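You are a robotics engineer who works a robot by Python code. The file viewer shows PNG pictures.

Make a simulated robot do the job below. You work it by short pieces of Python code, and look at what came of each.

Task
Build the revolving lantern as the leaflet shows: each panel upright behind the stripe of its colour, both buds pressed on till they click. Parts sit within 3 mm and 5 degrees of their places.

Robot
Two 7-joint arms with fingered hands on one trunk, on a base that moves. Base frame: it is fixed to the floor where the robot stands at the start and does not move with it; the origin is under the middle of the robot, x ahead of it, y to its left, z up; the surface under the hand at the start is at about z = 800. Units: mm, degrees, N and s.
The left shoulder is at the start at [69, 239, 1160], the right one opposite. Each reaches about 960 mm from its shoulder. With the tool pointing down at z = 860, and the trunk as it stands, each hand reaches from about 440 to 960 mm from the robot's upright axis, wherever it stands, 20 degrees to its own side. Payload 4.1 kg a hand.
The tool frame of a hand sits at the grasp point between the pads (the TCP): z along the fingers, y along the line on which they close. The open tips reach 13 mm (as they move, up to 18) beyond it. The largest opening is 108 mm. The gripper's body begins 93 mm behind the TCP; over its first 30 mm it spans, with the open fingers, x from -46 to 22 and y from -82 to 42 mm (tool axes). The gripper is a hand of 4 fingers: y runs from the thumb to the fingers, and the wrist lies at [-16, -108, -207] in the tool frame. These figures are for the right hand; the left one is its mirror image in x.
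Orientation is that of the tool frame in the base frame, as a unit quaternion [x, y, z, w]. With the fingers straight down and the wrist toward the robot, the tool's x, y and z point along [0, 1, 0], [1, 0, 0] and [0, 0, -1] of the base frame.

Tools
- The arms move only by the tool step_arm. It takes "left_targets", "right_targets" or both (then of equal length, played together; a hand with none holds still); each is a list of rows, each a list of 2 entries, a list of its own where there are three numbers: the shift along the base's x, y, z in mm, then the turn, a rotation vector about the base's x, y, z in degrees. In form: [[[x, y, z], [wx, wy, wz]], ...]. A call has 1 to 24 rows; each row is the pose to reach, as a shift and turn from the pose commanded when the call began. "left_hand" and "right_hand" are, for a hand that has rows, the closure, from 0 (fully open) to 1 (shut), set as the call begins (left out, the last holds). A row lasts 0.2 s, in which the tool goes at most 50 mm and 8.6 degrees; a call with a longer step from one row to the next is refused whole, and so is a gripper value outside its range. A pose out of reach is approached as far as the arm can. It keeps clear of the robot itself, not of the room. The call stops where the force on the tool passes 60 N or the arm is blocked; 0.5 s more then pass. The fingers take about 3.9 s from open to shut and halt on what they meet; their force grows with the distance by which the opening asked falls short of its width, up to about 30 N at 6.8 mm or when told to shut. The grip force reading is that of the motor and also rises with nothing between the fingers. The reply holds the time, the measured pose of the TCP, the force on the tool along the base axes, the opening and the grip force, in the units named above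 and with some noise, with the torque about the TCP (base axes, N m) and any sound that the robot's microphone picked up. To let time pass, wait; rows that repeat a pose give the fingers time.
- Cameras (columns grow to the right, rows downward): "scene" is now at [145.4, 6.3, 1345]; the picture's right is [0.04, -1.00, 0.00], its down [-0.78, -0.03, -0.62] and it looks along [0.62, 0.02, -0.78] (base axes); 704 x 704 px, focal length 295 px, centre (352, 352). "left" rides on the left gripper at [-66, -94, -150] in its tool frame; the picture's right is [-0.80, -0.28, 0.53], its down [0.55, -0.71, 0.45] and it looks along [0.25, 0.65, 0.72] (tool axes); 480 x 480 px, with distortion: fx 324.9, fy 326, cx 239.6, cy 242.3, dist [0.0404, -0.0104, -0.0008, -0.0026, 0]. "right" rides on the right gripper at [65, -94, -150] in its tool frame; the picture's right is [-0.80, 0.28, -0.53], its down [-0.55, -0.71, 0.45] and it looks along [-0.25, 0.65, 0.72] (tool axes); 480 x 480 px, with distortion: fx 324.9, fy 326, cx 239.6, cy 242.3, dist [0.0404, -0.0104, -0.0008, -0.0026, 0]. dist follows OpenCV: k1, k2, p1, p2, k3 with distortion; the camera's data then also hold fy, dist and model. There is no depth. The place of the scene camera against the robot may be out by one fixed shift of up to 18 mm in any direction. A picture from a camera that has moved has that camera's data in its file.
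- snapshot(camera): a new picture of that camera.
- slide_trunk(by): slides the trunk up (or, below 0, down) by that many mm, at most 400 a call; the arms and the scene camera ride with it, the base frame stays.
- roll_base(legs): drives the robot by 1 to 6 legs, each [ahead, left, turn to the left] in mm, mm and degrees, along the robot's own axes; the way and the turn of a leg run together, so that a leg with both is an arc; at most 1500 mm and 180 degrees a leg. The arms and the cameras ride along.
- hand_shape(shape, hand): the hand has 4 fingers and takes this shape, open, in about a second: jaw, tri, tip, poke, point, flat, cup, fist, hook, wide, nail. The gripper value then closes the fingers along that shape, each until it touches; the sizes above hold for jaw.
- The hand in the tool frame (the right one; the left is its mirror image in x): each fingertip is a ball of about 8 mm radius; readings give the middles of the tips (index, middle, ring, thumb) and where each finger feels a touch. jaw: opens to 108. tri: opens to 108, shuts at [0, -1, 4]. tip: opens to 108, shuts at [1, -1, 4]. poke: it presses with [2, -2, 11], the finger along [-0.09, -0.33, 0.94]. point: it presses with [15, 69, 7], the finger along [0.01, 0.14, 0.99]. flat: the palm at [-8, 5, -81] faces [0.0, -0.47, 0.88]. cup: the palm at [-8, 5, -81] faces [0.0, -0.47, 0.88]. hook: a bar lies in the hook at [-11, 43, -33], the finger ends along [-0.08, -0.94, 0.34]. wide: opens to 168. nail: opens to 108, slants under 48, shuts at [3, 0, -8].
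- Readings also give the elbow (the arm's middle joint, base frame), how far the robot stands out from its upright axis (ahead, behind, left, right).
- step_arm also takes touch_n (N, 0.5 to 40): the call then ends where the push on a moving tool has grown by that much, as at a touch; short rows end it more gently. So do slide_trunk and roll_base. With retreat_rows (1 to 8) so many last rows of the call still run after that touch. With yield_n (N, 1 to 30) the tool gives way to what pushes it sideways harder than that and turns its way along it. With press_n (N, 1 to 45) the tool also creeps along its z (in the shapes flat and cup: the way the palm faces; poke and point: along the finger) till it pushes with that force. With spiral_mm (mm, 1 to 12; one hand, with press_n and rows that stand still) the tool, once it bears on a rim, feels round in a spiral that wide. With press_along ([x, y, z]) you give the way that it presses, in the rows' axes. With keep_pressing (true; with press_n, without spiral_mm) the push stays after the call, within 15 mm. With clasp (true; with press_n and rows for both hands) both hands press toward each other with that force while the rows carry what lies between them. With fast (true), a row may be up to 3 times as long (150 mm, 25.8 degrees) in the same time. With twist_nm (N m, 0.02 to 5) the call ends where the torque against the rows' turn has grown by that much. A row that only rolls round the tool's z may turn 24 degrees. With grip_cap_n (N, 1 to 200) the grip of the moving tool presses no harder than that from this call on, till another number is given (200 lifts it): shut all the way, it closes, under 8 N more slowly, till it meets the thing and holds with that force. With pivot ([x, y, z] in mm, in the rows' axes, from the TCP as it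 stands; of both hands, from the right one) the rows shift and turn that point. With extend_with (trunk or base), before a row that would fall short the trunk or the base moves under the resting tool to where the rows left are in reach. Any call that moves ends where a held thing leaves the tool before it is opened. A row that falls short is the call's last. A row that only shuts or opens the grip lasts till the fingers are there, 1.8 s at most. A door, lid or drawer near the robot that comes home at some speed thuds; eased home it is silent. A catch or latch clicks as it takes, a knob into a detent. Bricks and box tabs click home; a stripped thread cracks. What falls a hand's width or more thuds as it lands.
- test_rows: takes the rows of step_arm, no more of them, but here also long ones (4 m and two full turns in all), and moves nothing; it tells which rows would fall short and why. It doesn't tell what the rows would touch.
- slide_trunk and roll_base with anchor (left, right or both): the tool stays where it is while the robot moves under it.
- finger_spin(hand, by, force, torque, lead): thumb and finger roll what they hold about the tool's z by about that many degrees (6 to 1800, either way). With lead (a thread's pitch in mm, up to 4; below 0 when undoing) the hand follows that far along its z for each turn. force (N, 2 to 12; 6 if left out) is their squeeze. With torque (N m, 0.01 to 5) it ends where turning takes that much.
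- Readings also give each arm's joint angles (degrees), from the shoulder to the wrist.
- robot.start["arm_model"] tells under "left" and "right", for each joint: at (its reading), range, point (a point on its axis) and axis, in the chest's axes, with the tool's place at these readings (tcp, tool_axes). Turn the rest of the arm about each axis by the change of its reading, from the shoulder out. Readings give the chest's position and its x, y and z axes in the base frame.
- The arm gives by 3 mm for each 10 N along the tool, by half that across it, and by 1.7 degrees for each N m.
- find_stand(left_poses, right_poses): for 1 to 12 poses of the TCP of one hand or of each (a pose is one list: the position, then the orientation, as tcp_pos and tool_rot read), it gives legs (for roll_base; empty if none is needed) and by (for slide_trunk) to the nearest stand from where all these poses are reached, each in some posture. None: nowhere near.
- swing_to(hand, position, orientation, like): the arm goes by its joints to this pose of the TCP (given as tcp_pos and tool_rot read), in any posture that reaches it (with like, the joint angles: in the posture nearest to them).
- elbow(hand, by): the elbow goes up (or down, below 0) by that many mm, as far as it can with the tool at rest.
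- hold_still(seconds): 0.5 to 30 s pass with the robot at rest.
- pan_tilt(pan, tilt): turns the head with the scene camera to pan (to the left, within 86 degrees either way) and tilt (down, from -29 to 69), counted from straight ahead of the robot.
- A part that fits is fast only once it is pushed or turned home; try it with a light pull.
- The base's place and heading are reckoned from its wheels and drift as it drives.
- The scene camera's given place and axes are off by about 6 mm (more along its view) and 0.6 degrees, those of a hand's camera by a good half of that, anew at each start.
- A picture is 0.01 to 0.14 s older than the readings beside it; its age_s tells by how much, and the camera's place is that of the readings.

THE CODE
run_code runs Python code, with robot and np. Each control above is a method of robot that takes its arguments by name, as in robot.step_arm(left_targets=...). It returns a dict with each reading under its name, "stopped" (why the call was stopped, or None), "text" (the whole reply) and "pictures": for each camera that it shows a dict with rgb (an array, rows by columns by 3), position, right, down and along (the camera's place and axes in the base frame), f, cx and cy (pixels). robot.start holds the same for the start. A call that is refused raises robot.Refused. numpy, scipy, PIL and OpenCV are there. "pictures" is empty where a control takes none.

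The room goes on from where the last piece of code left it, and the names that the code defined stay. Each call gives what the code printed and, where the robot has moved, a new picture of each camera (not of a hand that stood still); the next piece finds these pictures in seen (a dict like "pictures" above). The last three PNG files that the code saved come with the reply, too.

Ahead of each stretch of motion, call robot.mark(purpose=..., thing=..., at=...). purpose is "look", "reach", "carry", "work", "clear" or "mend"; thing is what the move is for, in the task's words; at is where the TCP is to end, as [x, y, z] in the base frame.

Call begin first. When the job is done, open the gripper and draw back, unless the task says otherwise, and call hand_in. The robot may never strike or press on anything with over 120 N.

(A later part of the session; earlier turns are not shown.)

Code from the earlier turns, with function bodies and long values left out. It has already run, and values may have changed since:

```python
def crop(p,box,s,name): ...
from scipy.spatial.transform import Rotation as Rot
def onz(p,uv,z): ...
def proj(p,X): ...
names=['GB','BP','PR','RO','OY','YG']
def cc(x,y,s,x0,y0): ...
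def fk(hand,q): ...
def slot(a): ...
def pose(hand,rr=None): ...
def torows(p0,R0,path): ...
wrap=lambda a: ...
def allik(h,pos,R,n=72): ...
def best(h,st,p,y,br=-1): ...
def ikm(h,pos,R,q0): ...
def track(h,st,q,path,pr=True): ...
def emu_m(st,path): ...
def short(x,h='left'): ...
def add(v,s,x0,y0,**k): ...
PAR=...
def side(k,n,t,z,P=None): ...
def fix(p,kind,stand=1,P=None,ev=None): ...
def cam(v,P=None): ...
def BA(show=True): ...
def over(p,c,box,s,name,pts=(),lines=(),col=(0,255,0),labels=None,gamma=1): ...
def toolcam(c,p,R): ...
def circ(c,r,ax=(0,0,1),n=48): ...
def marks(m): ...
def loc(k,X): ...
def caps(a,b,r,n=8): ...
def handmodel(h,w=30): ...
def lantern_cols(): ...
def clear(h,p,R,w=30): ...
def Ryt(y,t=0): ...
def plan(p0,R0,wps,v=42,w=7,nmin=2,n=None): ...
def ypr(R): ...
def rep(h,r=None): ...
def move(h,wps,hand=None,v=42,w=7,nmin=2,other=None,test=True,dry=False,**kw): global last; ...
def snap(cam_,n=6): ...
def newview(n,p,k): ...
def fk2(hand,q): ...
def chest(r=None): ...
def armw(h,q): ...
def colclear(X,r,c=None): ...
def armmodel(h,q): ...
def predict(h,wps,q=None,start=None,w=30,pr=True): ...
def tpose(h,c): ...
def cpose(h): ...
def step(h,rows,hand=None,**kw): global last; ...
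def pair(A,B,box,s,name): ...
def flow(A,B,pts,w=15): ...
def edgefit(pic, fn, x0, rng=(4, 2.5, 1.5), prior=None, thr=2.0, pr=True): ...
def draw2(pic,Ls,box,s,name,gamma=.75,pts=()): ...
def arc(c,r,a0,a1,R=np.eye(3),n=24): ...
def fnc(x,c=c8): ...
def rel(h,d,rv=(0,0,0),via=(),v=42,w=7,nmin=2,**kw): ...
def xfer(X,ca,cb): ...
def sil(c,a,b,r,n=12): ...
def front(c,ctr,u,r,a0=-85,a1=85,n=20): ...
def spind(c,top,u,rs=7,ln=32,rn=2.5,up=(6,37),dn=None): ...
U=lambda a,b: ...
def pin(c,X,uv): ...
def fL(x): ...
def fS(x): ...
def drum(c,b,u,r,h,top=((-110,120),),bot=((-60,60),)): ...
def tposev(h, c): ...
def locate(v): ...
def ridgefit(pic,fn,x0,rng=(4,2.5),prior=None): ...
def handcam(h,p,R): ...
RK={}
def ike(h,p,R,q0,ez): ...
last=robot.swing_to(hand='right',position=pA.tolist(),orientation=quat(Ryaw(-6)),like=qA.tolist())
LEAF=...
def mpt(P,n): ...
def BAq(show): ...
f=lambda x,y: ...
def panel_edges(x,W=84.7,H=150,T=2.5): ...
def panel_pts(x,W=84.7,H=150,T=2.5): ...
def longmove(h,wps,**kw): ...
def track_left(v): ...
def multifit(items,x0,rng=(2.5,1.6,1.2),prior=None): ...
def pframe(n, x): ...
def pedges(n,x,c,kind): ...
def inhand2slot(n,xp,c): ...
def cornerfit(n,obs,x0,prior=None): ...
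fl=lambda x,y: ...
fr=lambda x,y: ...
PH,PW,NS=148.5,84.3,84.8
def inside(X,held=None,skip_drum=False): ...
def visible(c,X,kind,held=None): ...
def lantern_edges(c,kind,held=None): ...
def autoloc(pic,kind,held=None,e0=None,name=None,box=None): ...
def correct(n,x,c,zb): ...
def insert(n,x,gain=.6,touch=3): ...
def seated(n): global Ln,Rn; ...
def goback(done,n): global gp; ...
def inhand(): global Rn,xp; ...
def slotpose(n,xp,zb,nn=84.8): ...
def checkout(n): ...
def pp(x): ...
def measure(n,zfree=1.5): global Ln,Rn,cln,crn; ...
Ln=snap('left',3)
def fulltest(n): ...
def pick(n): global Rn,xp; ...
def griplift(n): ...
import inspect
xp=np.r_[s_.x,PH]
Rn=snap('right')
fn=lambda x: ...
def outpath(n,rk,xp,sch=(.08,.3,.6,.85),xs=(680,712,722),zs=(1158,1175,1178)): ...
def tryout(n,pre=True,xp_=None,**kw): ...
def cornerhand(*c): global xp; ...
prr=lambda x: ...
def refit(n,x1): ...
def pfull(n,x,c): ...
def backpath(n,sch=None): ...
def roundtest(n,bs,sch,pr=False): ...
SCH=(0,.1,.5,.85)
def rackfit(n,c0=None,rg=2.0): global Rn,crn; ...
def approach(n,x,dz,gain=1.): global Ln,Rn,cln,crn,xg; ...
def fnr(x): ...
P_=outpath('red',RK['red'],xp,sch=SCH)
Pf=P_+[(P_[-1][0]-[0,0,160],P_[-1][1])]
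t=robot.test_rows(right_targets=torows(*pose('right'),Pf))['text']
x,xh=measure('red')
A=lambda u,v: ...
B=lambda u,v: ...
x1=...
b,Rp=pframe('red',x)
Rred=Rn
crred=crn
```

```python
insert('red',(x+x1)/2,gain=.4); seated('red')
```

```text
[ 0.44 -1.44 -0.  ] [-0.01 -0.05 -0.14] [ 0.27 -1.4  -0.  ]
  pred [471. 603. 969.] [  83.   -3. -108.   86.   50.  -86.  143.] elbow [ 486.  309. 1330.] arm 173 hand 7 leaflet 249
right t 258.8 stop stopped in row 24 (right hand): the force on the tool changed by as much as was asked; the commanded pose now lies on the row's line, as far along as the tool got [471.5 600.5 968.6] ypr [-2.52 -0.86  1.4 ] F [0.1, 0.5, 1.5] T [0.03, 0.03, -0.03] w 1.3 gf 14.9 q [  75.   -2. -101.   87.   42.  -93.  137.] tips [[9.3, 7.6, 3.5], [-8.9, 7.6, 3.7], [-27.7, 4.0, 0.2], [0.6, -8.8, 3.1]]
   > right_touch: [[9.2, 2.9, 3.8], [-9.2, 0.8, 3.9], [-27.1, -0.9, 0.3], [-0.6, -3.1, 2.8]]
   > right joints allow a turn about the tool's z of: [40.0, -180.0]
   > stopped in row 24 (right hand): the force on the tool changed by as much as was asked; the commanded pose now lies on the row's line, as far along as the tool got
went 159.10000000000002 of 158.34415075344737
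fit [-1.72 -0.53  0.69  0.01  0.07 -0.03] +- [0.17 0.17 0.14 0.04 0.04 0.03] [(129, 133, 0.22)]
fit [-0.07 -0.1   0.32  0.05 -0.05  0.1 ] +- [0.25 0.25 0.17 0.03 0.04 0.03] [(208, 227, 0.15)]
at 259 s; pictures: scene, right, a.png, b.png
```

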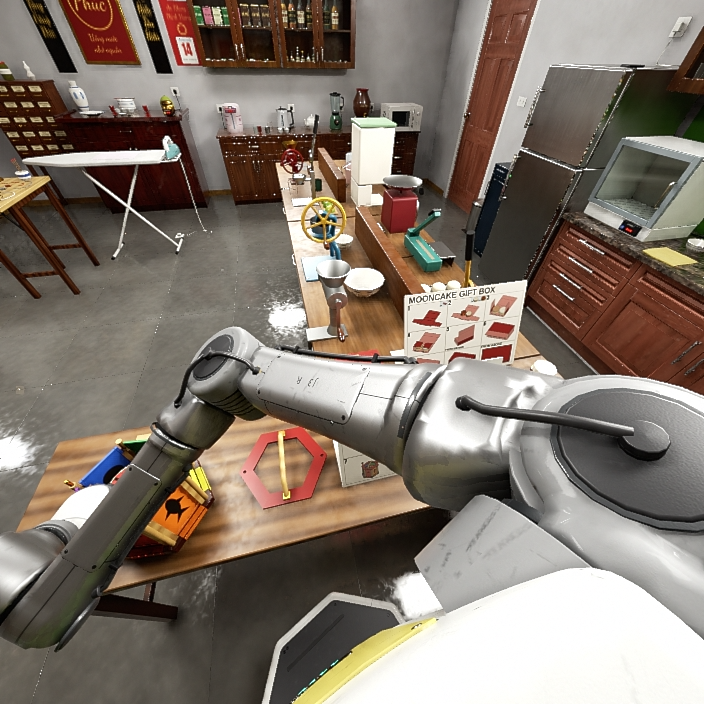

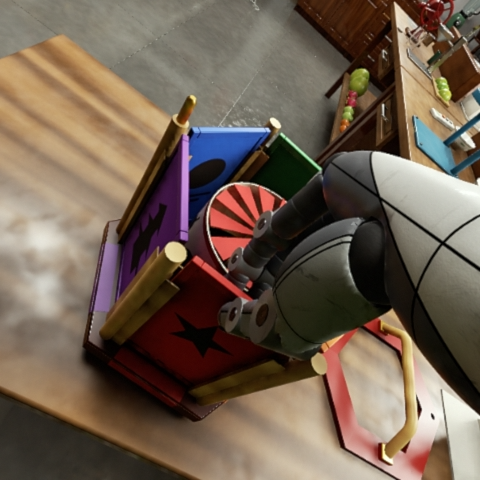

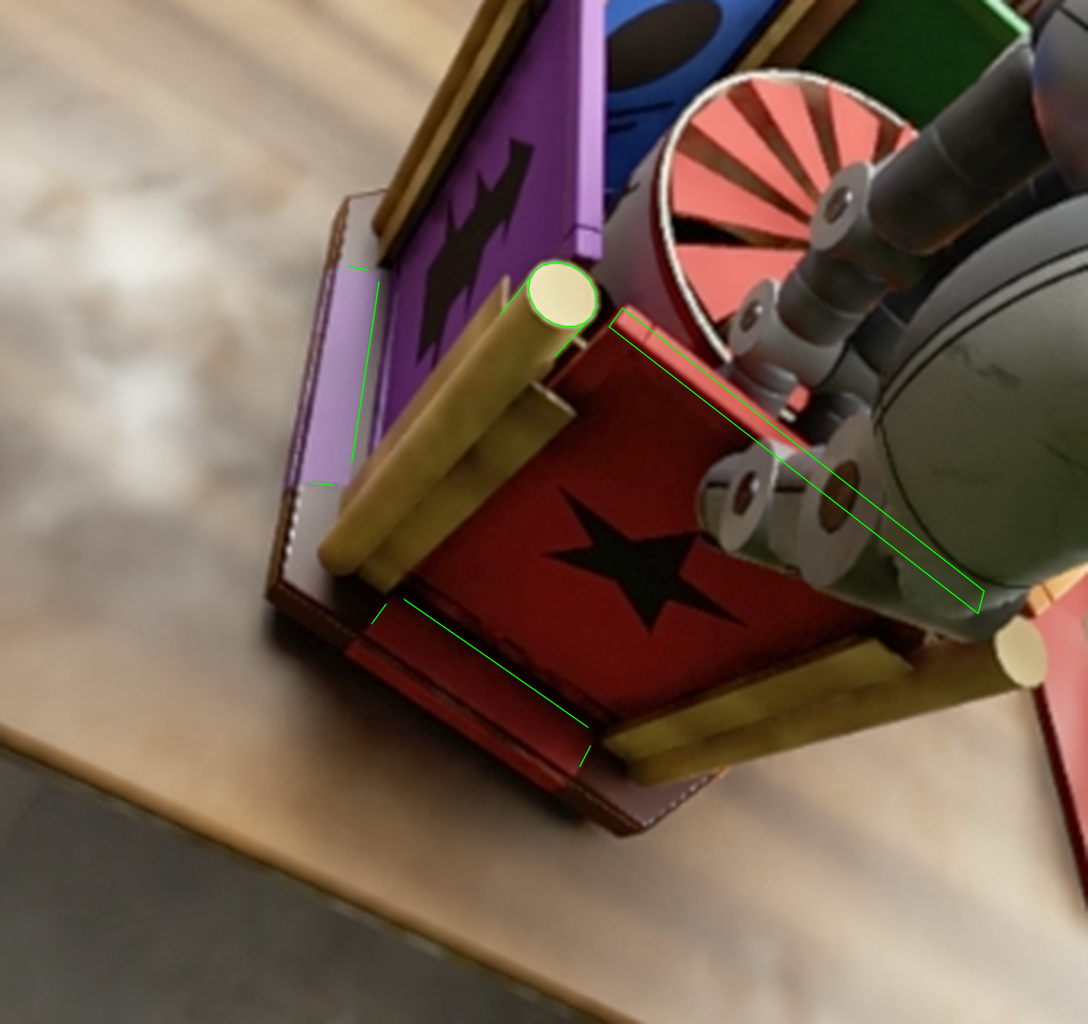

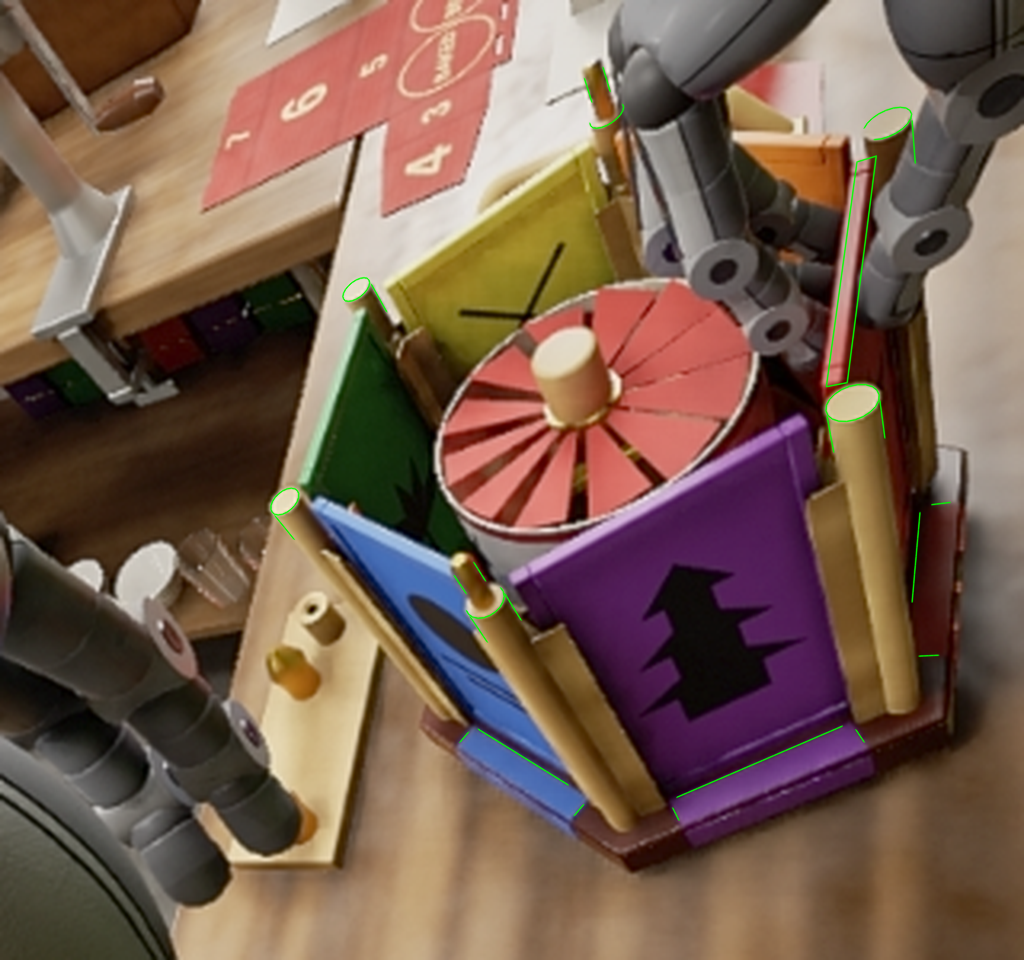

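```python
Rseat=Rn; crseat,_=autoloc(Rseat,'R',pframe('red',[NS,0,PAR['st'][3],0,0,0,PH,PW]))
Sn=snap('scene',5); csn=fix(Sn,'S')
crop(Rseat,(310,300,450,480),6,'a.png'); crop(Rred,(240,330,370,480),7,'b.png'); crop(Sn,(230,415,340,520),10,'c.png')
print(PAR); print(names)
```

```text
fit [-1.72 -0.53  0.69  0.01  0.07 -0.03] +- [0.17 0.17 0.14 0.04 0.04 0.03] [(129, 133, 0.22)]
{'c': array([553.53, 583.96,  -9.43]), 'geo': array([103.16, 977.88, 848.15, 997.36]), 'st': array([ 90.24, 102.18,  33.99, 827.13]), 'ring': array([577.32, 289.58,  -3.59, 808.49]), 'eS': array([ 6.5 , -2.23, 10.86, -0.75,  0.44, -0.68]), 'dS': array([ 4.45, -6.7 , -3.5 ]), 'eL': array([-0.15,  2.53, -4.35, -0.12,  0.14,  0.06]), 'eR': array([-2.64,  1.35, -5.14,  0.15,  0.15, -0.12]), 'od': array([ 0.96,  1.45, -0.06]), 'v_S0': array([-0.72, -0.25,  0.03,  0.01,  0.01,  0.02]), 'v_S1': array([ 0.15,  0.19,  0.23, -0.01, -0.03, -0.02]), 'v_L0': array([ 0.6 ,  0.96,  0.31,  0.05, -0.05,  0.02]), 'v_L1': array([ 0.44, -0.49, -0.05, -0.02, -0.01,  0.06]), 'v_S3': array([ 0.58, -0.06, -0.07, -0.13, -0.01, -0.04]), 'v_R2': array([-0.38,  0.71, -0.64, -0.05, -0.02,  0.01]), 'v_L2': array([-0.23,  0.41,  0.2 , -0.05,  0.03,  0.03]), 'p_tBL': array([780.88, 679.38, 810.64]), 'p_sleeve': array([733.99, 546.38, 887.46]), 'p_candle': array([741.75, 622.67, 836.34]), 'p_tFR': array([701.52, 532.41, 811.18]), 'p_knob': array([678.54, 781.7 , 898.43]), 'p_tFL': array([718.45, 685.91, 811.19]), 'p_budR': array([744.04, 579.25, 849.84]), 'p_holder': array([733.18, 546.64, 835.19]), 'p_budL': array([733.73, 665.23, 848.5 ]), 'p_needle': array([734.78, 546.3 , 933.84]), 'p_tBR': array([764.63, 525.81, 809.87]), 'v_L3': array([-0.13, -0.42,  0.18,  0.02, -0.03,  0.03]), 'v_L4': array([ 0.49, -0.11, -0.22, -0.02,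  0.  ,  0.02]), 'v_L5': array([-0.1 ,  0.21,  0.14, -0.04,  0.03,  0.08]), 'v_L8': array([ 0.26,  0.56,  0.09,  0.06, -0.03,  0.01]), 'v_L9': array([-0.78, -0.27, -0.2 , -0.03,  0.11,  0.04]), 'v_L12': array([ 0.54, -0.09,  0.1 , -0.03,  0.1 , -0.01]), 'v_L16': array([ 0.17, -0.8 , -0.21,  0.04,  0.05, -0.06]), 'v_L18': array([ 0.4 ,  0.47,  0.06,  0.01, -0.04, -0.02]), 'v_L19': array([-0.66,  0.16,  0.64, -0.06, -0.01, -0.06]), 'v_L22': array([ 0., -0., -0.,  0.,  0., -0.]), 'v_L25': array([-0.31, -0.28, -0.03, -0.06, -0.03, -0.05]), 'v_L26': array([-0.15, -0.16, -0.13,  0.03, -0.02, -0.05]), 'v_L29': array([ 0.42,  0.44, -0.11,  0.05,  0.01, -0.02]), 'v_R3': array([-0.2 , -0.33, -0.07,  0.02, -0.02,  0.02]), 'v_S18': array([ 0.17,  0.03, -0.04,  0.06,  0.08, -0.01]), 'v_R4': array([ 0.01,  0.21,  0.24,  0.02, -0.02,  0.03]), 'k_blue': array([ 568.39, -453.05]), 'k_green': array([ 461.49, -441.79]), 'k_yellow': array([ 532.79, -448.82]), 'k_purple': array([ 426.07, -438.41]), 'k_orange': array([ 390.05, -433.58]), 'k_red': array([ 497.06, -445.25]), 'pan': array([963.27,  84.78,  -6.44]), 'v_R8': array([ 0.33, -0.41,  0.21,  0.06,  0.11, -0.1 ]), 'v_L30': array([-1.23, -0.29, -1.14,  0.03, -0.07, -0.01])}
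['GB', 'BP', 'PR', 'RO', 'OY', 'YG']
at 259 s; pictures: a.png, b.png, c.png
```

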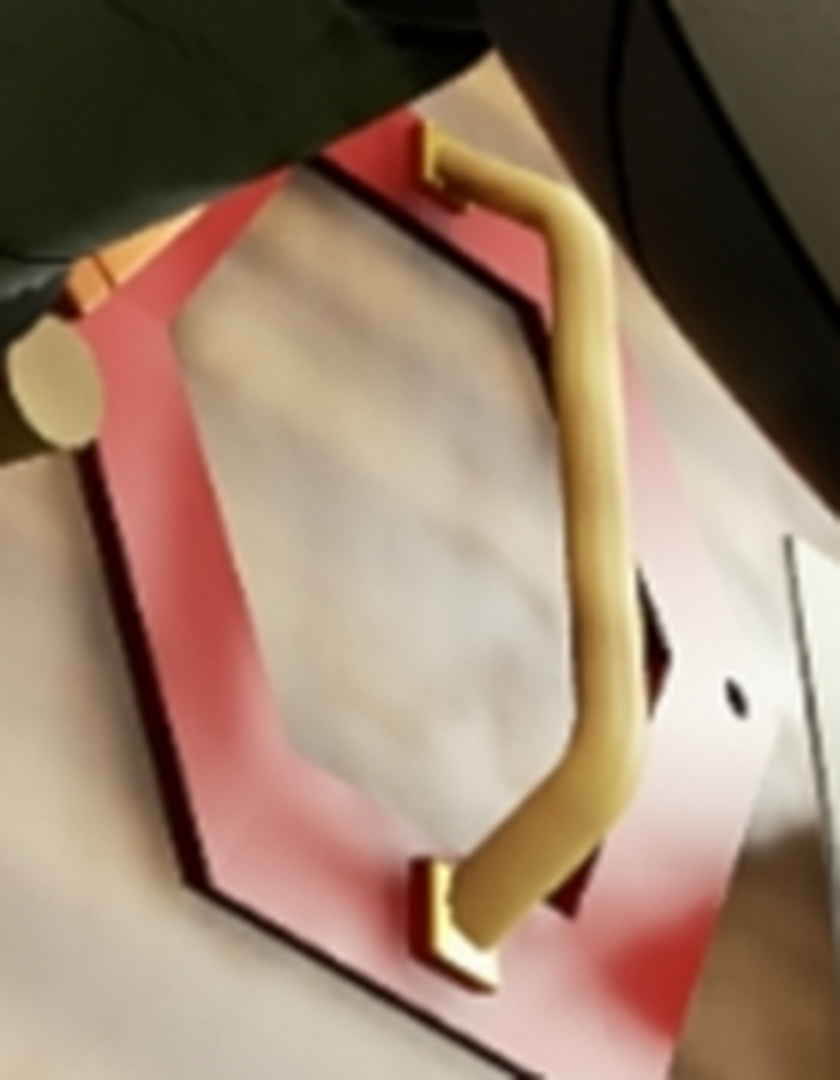

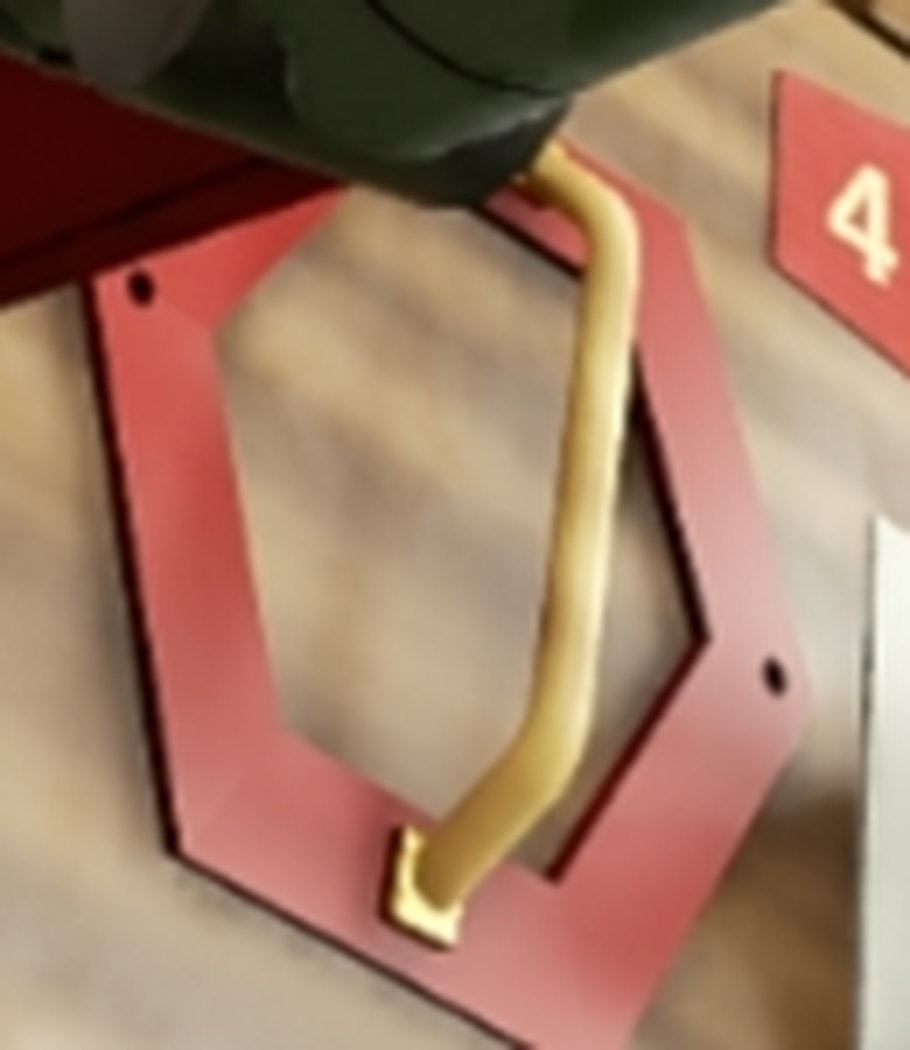

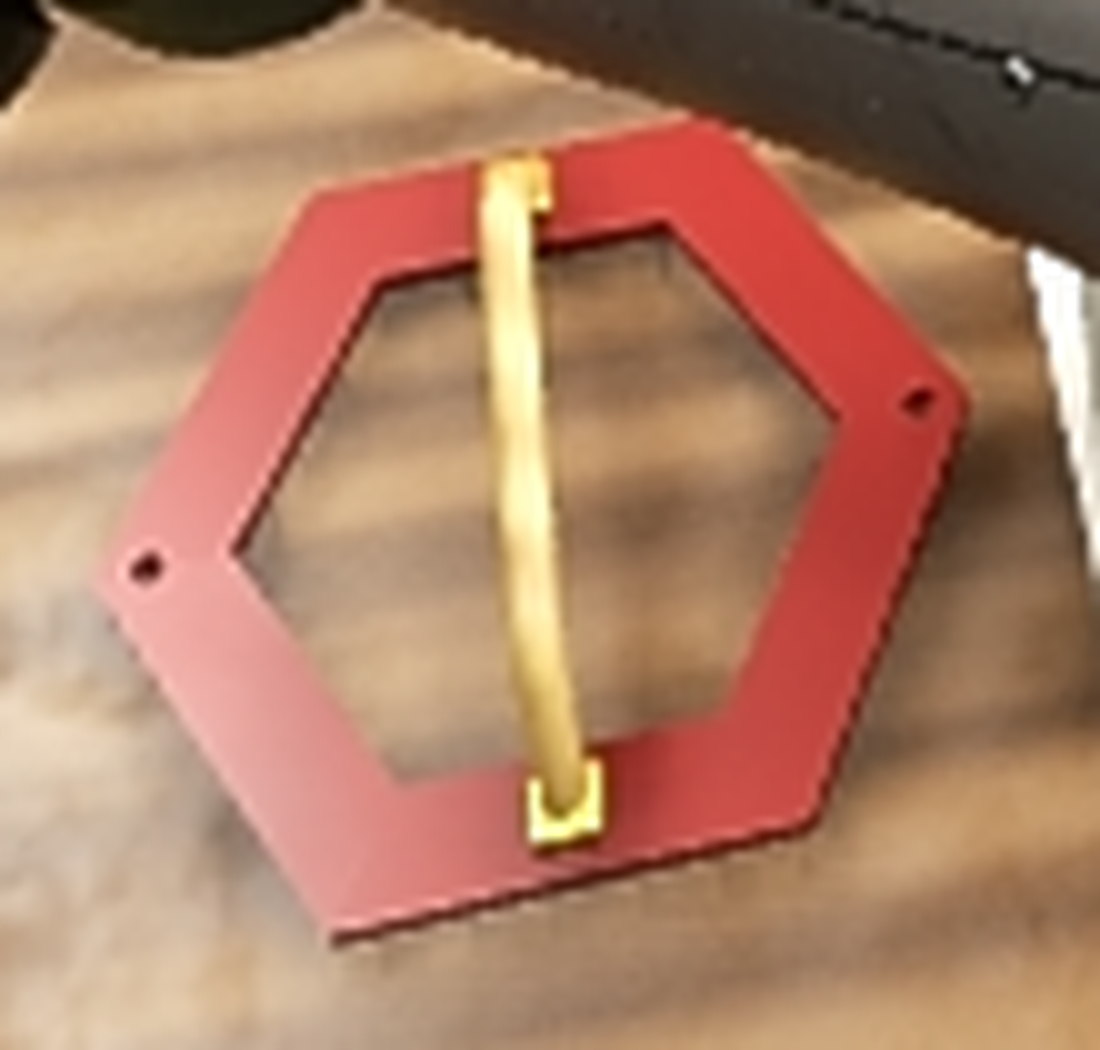

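```python
for nm,c,pts,(s,x0,y0) in [('S',csn,[(98,578),(317,197),(711,115),(972,394),(815,820),(331,932),(230,551),(376,282),(667,220),(840,416),(723,713),(397,785),(147,568),(918,403)],(10,230,415)),('Rred',crred,[(180,845),(686,216),(818,697),(216,335),(282,730),(555,882),(710,637),(142,288),(775,676)],(7,240,330))]:
    for u in pts:
        X=onz(c,cc(*u,s,x0,y0),808.5); d=X[:2]-PAR['ring'][:2]; print(nm,u,round(np.linalg.norm(d),1),round(np.degrees(np.arctan2(d[1],d[0]))+3.6,1))
def rframe(x): return np.array(x[:3],float),Rot.from_euler('z',x[5],degrees=True).as_matrix()@Rot.from_rotvec(np.radians([x[3],x[4],0])).as_matrix()
def ring3(x,g,c,m=10):
    b,Rr=rframe(x); Ao,Ai,Tk,hb,rb,rh=g; v=Rr.T@(c['position']-b); E=[]
    for k in range(6):
        a=np.radians(60*k); nn=np.array([np.cos(a),np.sin(a),0]); tt=np.array([-np.sin(a),np.cos(a),0]); u=np.linspace(-.9,.9,m)[:,None]/np.sqrt(3)
        for A_,sg in((Ao,1),(Ai,-1)):
            L=A_*(nn+u*tt); E.append(L)
            E.append(L-[0,0,Tk] if sg*(v@nn-A_)>0.25*v[2] else None)
    w=np.array([0,v[1],v[2]-hb]); w/=np.linalg.norm(w); s_=np.cross([1,0,0],w)
    for sg in(1,-1): E.append(np.linspace([-42,0,hb],[42,0,hb],14)+sg*rb*s_)
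    for sg in(1,-1): a=np.linspace(0,2*np.pi,13); E.append(np.c_[rh*np.cos(a),sg*103.16+rh*np.sin(a),0*a])
    return [None if e is None else e@Rr.T+b for e in E]
def ringsel(x,g,c,masks=(),skip=()):
    E=ring3(x,g,c); sel=[]; import cv2
    b,Rr=rframe(x); hb=g[3]; bar=proj(c,np.concatenate([np.linspace(a,b_,30) for a,b_ in[([-90,0,0],[-55,0,hb]),([-55,0,hb],[55,0,hb]),([55,0,hb],[90,0,0])]])@Rr.T+b); rpx=c['f']*10/np.linalg.norm(c['position']-b)+1.5
    N=c['rgb'].shape[0] if 'rgb' in c else 480
    for i,e in enumerate(E):
        if e is None or i in skip: continue
        u=proj(c,e); ok=(u.min(1)>3)&(u.max(1)<N-3)
        for M in masks: ok&=np.array([cv2.pointPolygonTest(np.array(M,np.float32),(float(a),float(b_)),False)<0 for a,b_ in u])
        if i<24: ok&=np.linalg.norm(u[:,None]-bar[None],axis=2).min(1)>rpx
        if ok.sum()>=2: sel.append((i,np.where(ok)[0]))
    return sel
def ring2(x,g,c,sel):
    b,Rr=rframe(x); E=ring3(x,g,c); out=[]
    for i,j in sel:
        e=E[i] if E[i] is not None else E[i-1]-Rr@[0,0,g[2]]
        out.append(proj(c,e[j]))
    return out
xr=np.array([577.3,289.6,808.5,0,0,-3.6]); G=np.array([100.5,72,7,50,5.5,3.8])
for pic,c,box,s,nm in[(Rseat,crseat,(310,300,450,480),6,'a.png'),(Rred,crred,(240,330,370,480),7,'b.png'),(Sn,csn,(230,415,340,520),10,'c.png')]:
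    draw2(pic,ring2(xr,G,c,ringsel(xr,G,c)),box,s,nm)
```

```text
S (98, 578) 116.1 89.0
S (317, 197) 117.1 29.4
S (711, 115) 118.4 -28.8
S (972, 394) 117.8 -89.5
S (815, 820) 117.0 -149.1
S (331, 932) 115.6 149.6
S (230, 551) 82.3 88.8
S (376, 282) 82.7 30.3
S (667, 220) 83.1 -29.4
S (840, 416) 81.2 -88.0
S (723, 713) 80.3 -149.6
S (397, 785) 80.1 148.8
S (147, 568) 103.6 88.9
S (918, 403) 102.8 -89.0
Rred (180, 845) 117.6 149.4
Rred (686, 216) 120.0 -30.3
Rred (818, 697) 118.6 -89.2
Rred (216, 335) 79.8 90.4
Rred (282, 730) 81.7 150.6
Rred (555, 882) 80.9 -150.0
Rred (710, 637) 81.1 -90.0
Rred (142, 288) 102.6 90.1
Rred (775, 676) 103.6 -89.8
at 259 s; pictures: a.png, b.png, c.png
```

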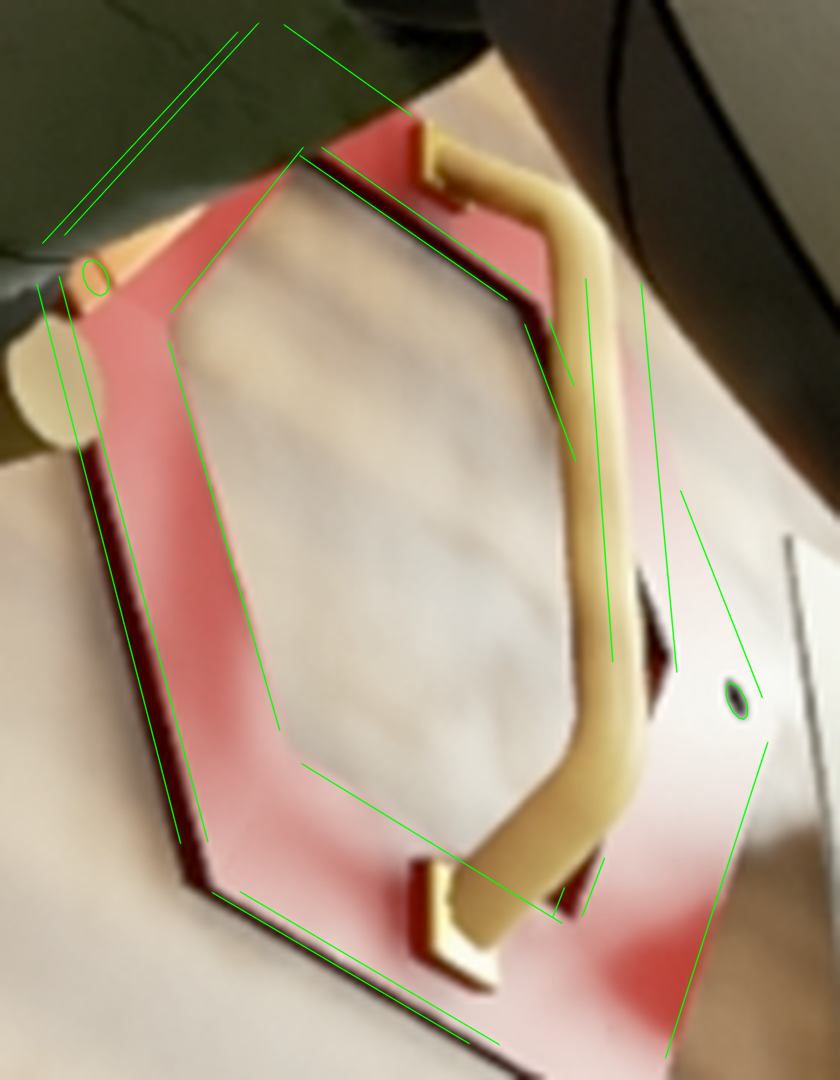

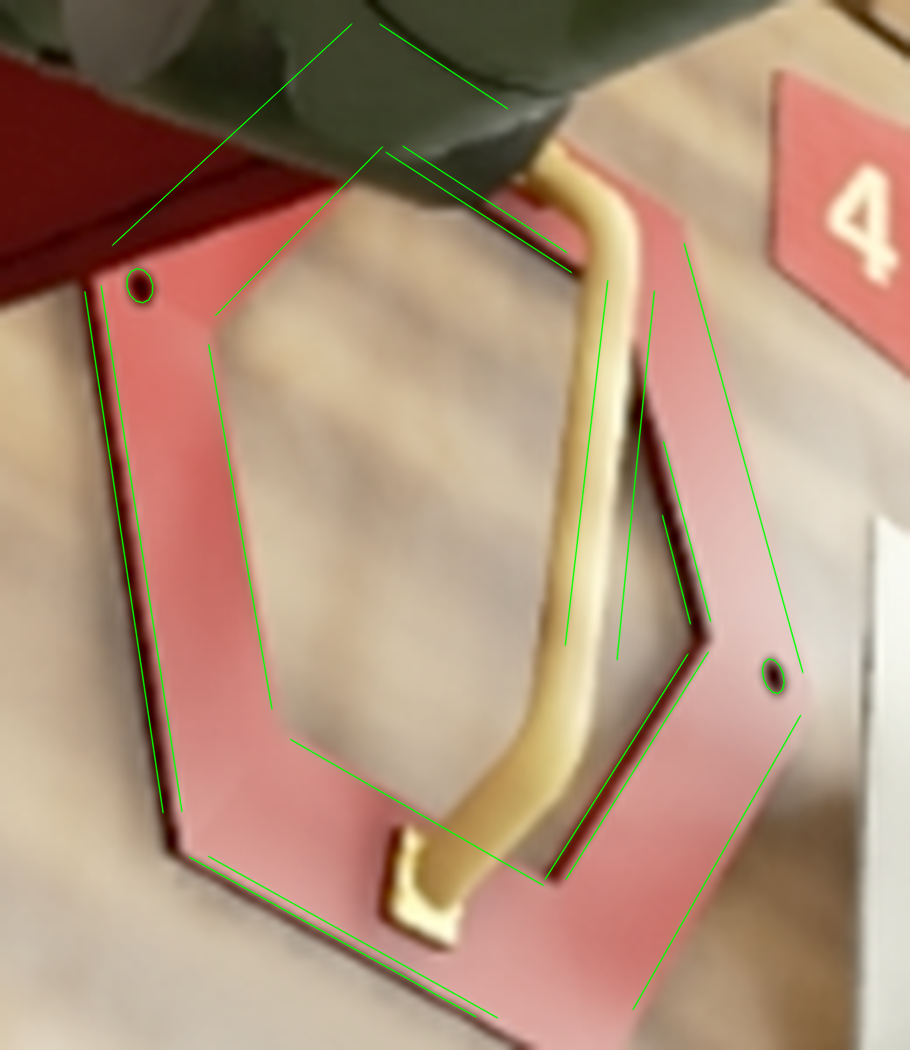

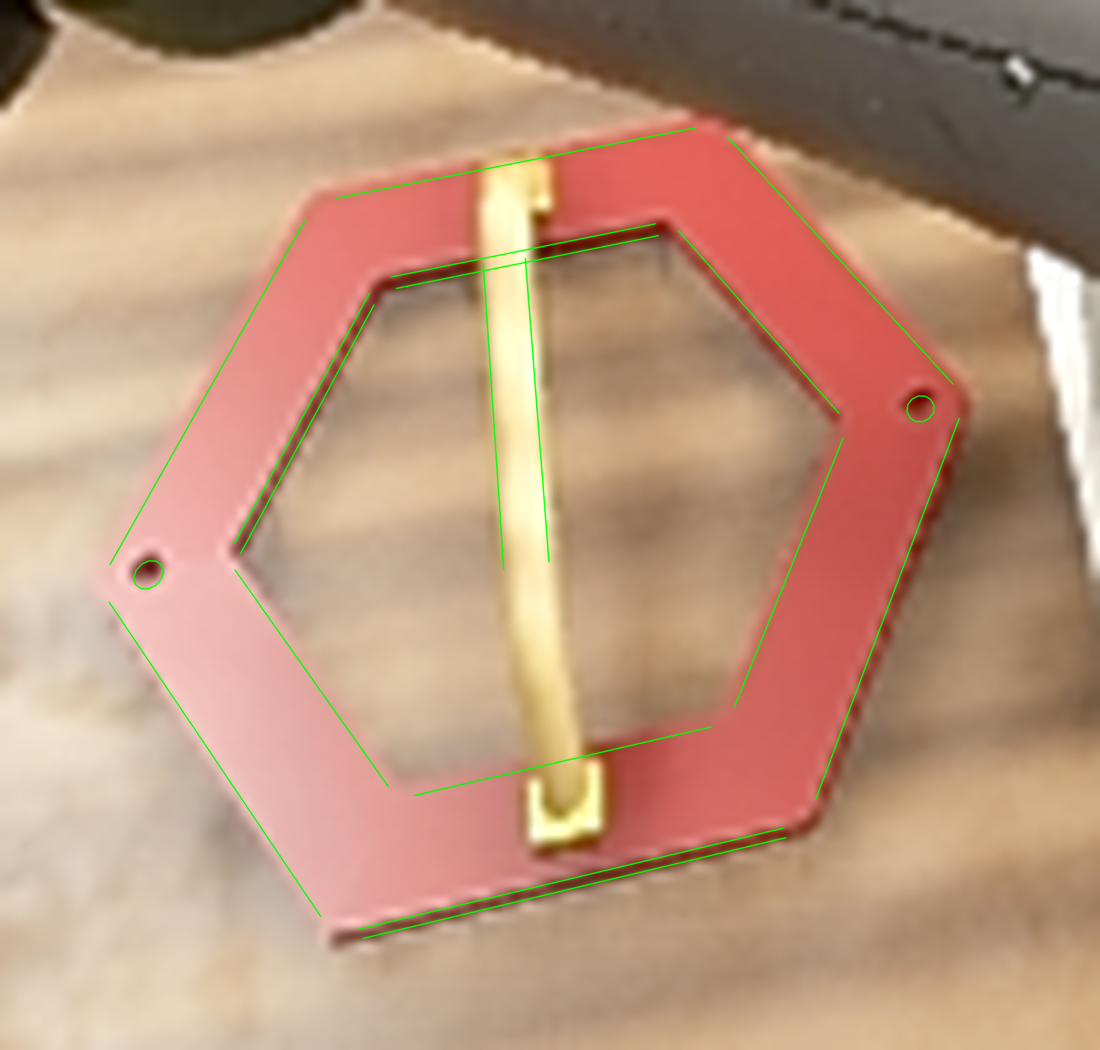

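```python
G=np.array([102.2,70.3,6.5,42,6,3.5])
m1=[[cc(*u,6,310,300) for u in[(-60,-60),(520,-60),(420,115),(215,225),(120,310),(115,460),(-60,470)]]]
m2=[[cc(*u,7,240,330) for u in[(-60,-60),(620,-60),(520,190),(450,225),(330,205),(60,300),(-60,330)]]]
s1=ringsel(xr,G,crseat,m1); s2=ringsel(xr,G,crred,m2); s3=ringsel(xr,G,csn)
X6=lambda y:np.array([y[0],y[1],y[2],0,0,y[3]])
y=multifit([(Rseat,lambda y:ring2(X6(y),y[4:10],crseat,s1)),(Rred,lambda y:ring2(X6(y),y[4:10],crred,s2)),(Sn,lambda y:ring2(X6(y)+[y[10],y[11],0,0,0,0],y[4:10],csn,s3))],np.r_[577.3,289.6,808.5,-3.6,G,1,0],rng=(1.4,1.1,1.0),prior=lambda y:y[10:12]/1.)
xr=X6(y); G=y[4:10]
for pic,c,sel,box,s,nm in[(Rseat,crseat,s1,(310,300,450,480),6,'a.png'),(Rred,crred,s2,(240,330,370,480),7,'b.png')]:
    draw2(pic,ring2(xr,G,c,sel),box,s,nm)
```

```text
fit [577.46 289.03 807.85  -3.51 102.3   70.85   6.75  42.32   6.57   3.51   1.95   0.88] +- [0.13 0.21 0.21 0.05 0.08 0.07 0.14 0.11 0.06 0.1  0.13 0.24] [(127, 136, 0.12), (166, 172, 0.1), (173, 193, 0.11)]
at 259 s; pictures: a.png, b.png
```

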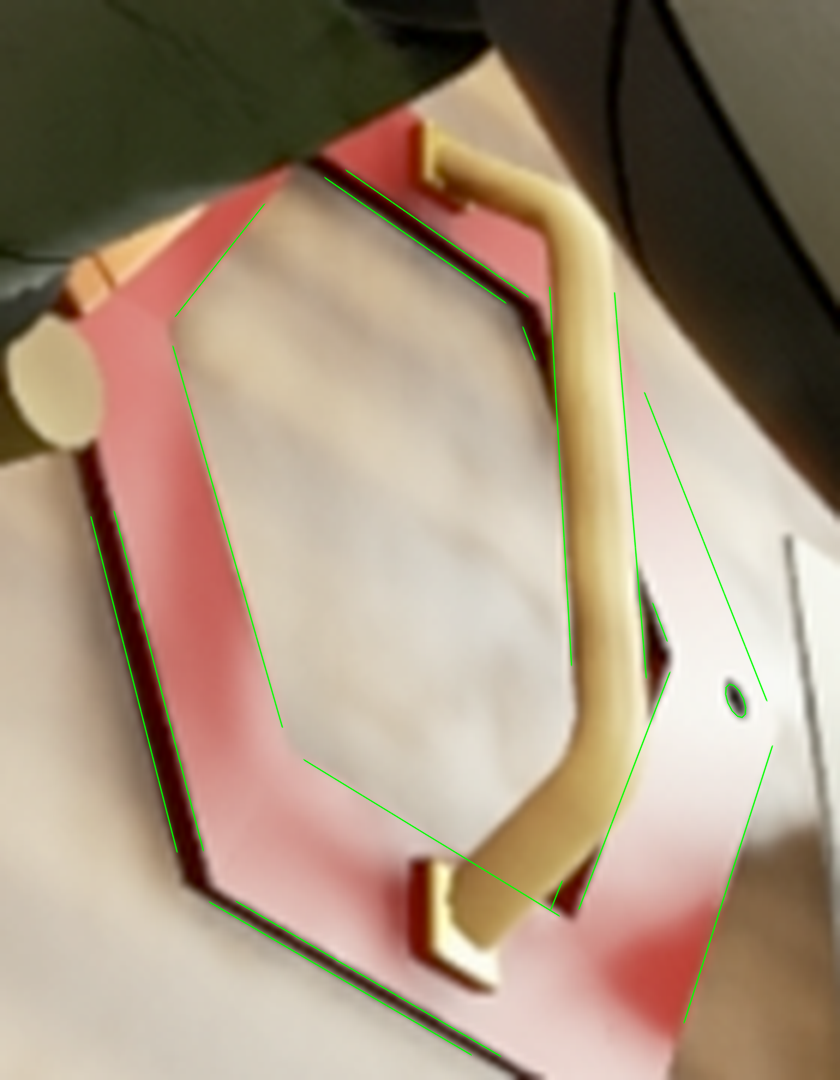

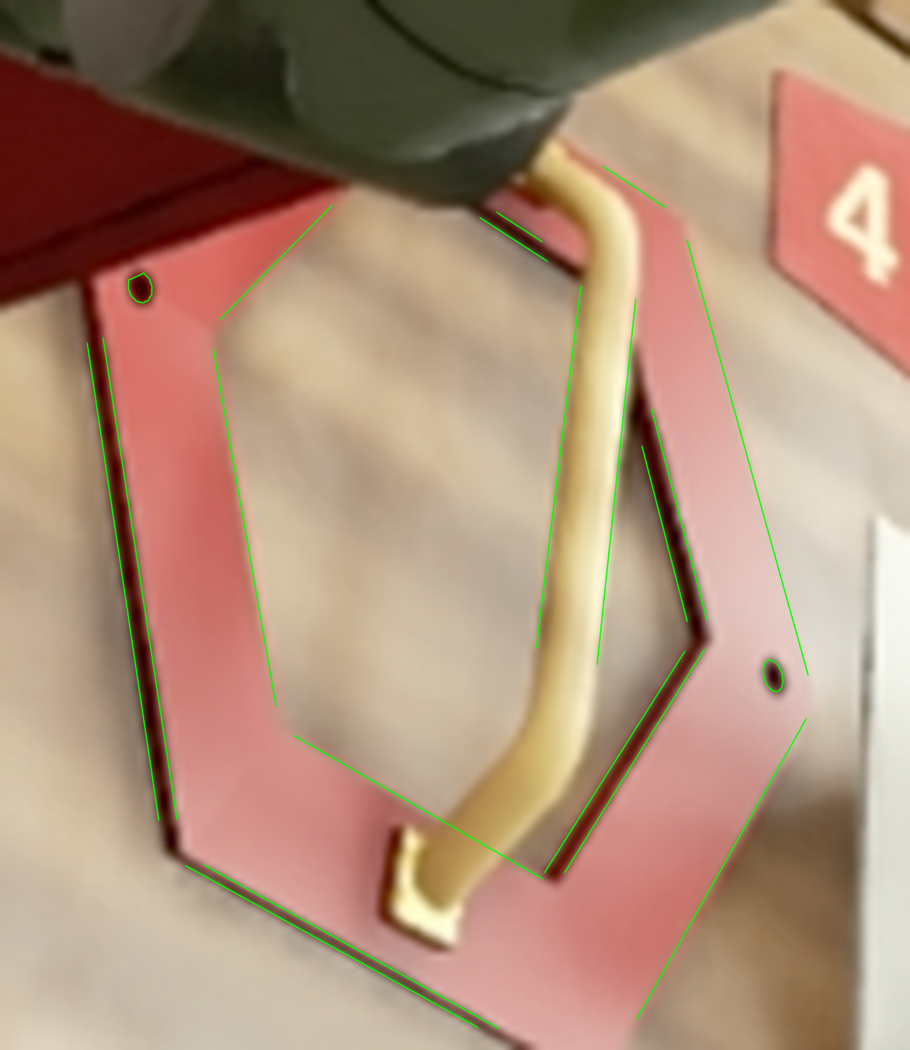

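```python
bar=np.array([577.5,289.2,850.2]); cen=np.array([*PAR['c'][:2],0])
def ringpath(t,yw=90):
    p,R=pose('right'); Rg=Ryt(yw,t); g=bar-Rg@[0,0,2.5]
    return [(p+[0,0,70],R),(np.array([480,530,1085]),Ryt(14,t*.2)),(np.array([540,360,1050]),Ryt(62,t*.75)),(g+[0,0,100],Rg),(g+[0,0,45],Rg),(g,Rg)]
for t in (0,10,18,25):
    P_=ringpath(t); g,Rg=P_[-1]; P_+=[(g+[0,0,205],Rg),(cen+[0,0,1060],Ryt(84,t)),(cen+[0,0,1029],Ryt(84,t))]
    print(t); predict('right',P_,w=35); print(robot.test_rows(right_targets=torows(*pose('right'),P_))['text'].split('\n')[0])
```

```text
0
Traceback (most recent call last):
  File "code122", line 8, in <module>
    print(t); predict('right',P_,w=35); print(robot.test_rows(right_targets=torows(*pose('right'),P_))['text'].split('\n')[0])
              ~~~~~~~^^^^^^^^^^^^^^^^^
  File "code27", line 19, in predict
    pp,RR,_=fk(h,q); P_,A=fk2(h,q); J=np.r_[np.cross(A,pp-P_).T,A.T*300]
                          ~~~^^^^^
  File "code26", line 7, in fk2
    p=G[hand]['ps'][i]; a=G[hand]['ds'][i]; pts.append(R@p+t); ax.append(R@a)
      ~^^^^^^
IndexError: only integers, slices (`:`), ellipsis (`...`), numpy.newaxis (`None`) and integer or boolean arrays are valid indices
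at 259 s; pictures: none, as the robot has not moved
```

```python
RG=np.array(G); import linecache,re
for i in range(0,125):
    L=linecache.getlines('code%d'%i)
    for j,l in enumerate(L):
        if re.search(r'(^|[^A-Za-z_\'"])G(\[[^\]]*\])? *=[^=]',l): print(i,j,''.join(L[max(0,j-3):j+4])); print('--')
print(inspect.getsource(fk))
```

```text
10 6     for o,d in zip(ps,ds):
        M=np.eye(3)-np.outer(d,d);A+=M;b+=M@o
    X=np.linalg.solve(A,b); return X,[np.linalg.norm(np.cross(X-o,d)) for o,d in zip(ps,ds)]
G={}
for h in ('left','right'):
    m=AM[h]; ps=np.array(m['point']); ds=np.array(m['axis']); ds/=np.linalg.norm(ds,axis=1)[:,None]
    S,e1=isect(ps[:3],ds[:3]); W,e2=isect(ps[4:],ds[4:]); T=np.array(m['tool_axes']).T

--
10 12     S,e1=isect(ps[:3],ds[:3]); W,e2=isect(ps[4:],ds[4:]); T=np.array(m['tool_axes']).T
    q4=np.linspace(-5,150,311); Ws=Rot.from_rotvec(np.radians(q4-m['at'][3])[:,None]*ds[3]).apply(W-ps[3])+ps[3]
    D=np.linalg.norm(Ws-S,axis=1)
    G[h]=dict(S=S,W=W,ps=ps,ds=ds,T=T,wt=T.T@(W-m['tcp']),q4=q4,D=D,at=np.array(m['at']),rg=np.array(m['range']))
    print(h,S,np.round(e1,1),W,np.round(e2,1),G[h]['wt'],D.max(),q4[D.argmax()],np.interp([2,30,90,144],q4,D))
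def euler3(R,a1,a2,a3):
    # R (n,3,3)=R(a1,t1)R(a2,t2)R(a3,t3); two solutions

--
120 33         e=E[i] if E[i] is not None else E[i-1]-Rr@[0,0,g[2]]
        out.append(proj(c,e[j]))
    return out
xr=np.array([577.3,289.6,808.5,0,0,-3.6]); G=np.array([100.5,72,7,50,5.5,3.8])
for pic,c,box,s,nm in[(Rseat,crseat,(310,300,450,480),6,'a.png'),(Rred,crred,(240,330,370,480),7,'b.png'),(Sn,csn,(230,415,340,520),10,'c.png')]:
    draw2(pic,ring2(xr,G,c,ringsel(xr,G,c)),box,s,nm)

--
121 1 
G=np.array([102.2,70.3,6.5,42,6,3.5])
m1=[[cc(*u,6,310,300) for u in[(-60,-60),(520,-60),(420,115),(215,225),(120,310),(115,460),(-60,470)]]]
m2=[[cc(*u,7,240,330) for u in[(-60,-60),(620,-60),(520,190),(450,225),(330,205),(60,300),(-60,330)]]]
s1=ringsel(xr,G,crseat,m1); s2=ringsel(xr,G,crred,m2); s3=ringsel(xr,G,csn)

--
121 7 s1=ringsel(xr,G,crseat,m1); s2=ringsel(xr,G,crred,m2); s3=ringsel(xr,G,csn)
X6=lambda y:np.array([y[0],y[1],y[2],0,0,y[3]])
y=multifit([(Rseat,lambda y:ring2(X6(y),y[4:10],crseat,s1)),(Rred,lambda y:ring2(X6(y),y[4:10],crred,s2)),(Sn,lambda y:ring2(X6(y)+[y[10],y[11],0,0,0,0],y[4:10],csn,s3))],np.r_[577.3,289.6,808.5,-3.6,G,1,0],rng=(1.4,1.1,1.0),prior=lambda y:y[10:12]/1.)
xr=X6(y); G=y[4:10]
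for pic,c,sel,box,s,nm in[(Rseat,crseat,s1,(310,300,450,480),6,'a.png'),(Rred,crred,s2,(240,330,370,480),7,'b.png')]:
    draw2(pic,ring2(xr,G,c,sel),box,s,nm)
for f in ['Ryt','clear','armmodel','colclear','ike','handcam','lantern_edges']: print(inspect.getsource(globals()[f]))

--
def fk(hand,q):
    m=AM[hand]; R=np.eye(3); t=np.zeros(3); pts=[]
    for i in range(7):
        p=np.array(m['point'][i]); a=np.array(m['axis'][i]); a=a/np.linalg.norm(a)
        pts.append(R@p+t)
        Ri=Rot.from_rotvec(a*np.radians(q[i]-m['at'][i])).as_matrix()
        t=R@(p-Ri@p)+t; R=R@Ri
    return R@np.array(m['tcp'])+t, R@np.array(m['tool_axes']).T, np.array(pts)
at 259 s; pictures: none, as the robot has not moved
```

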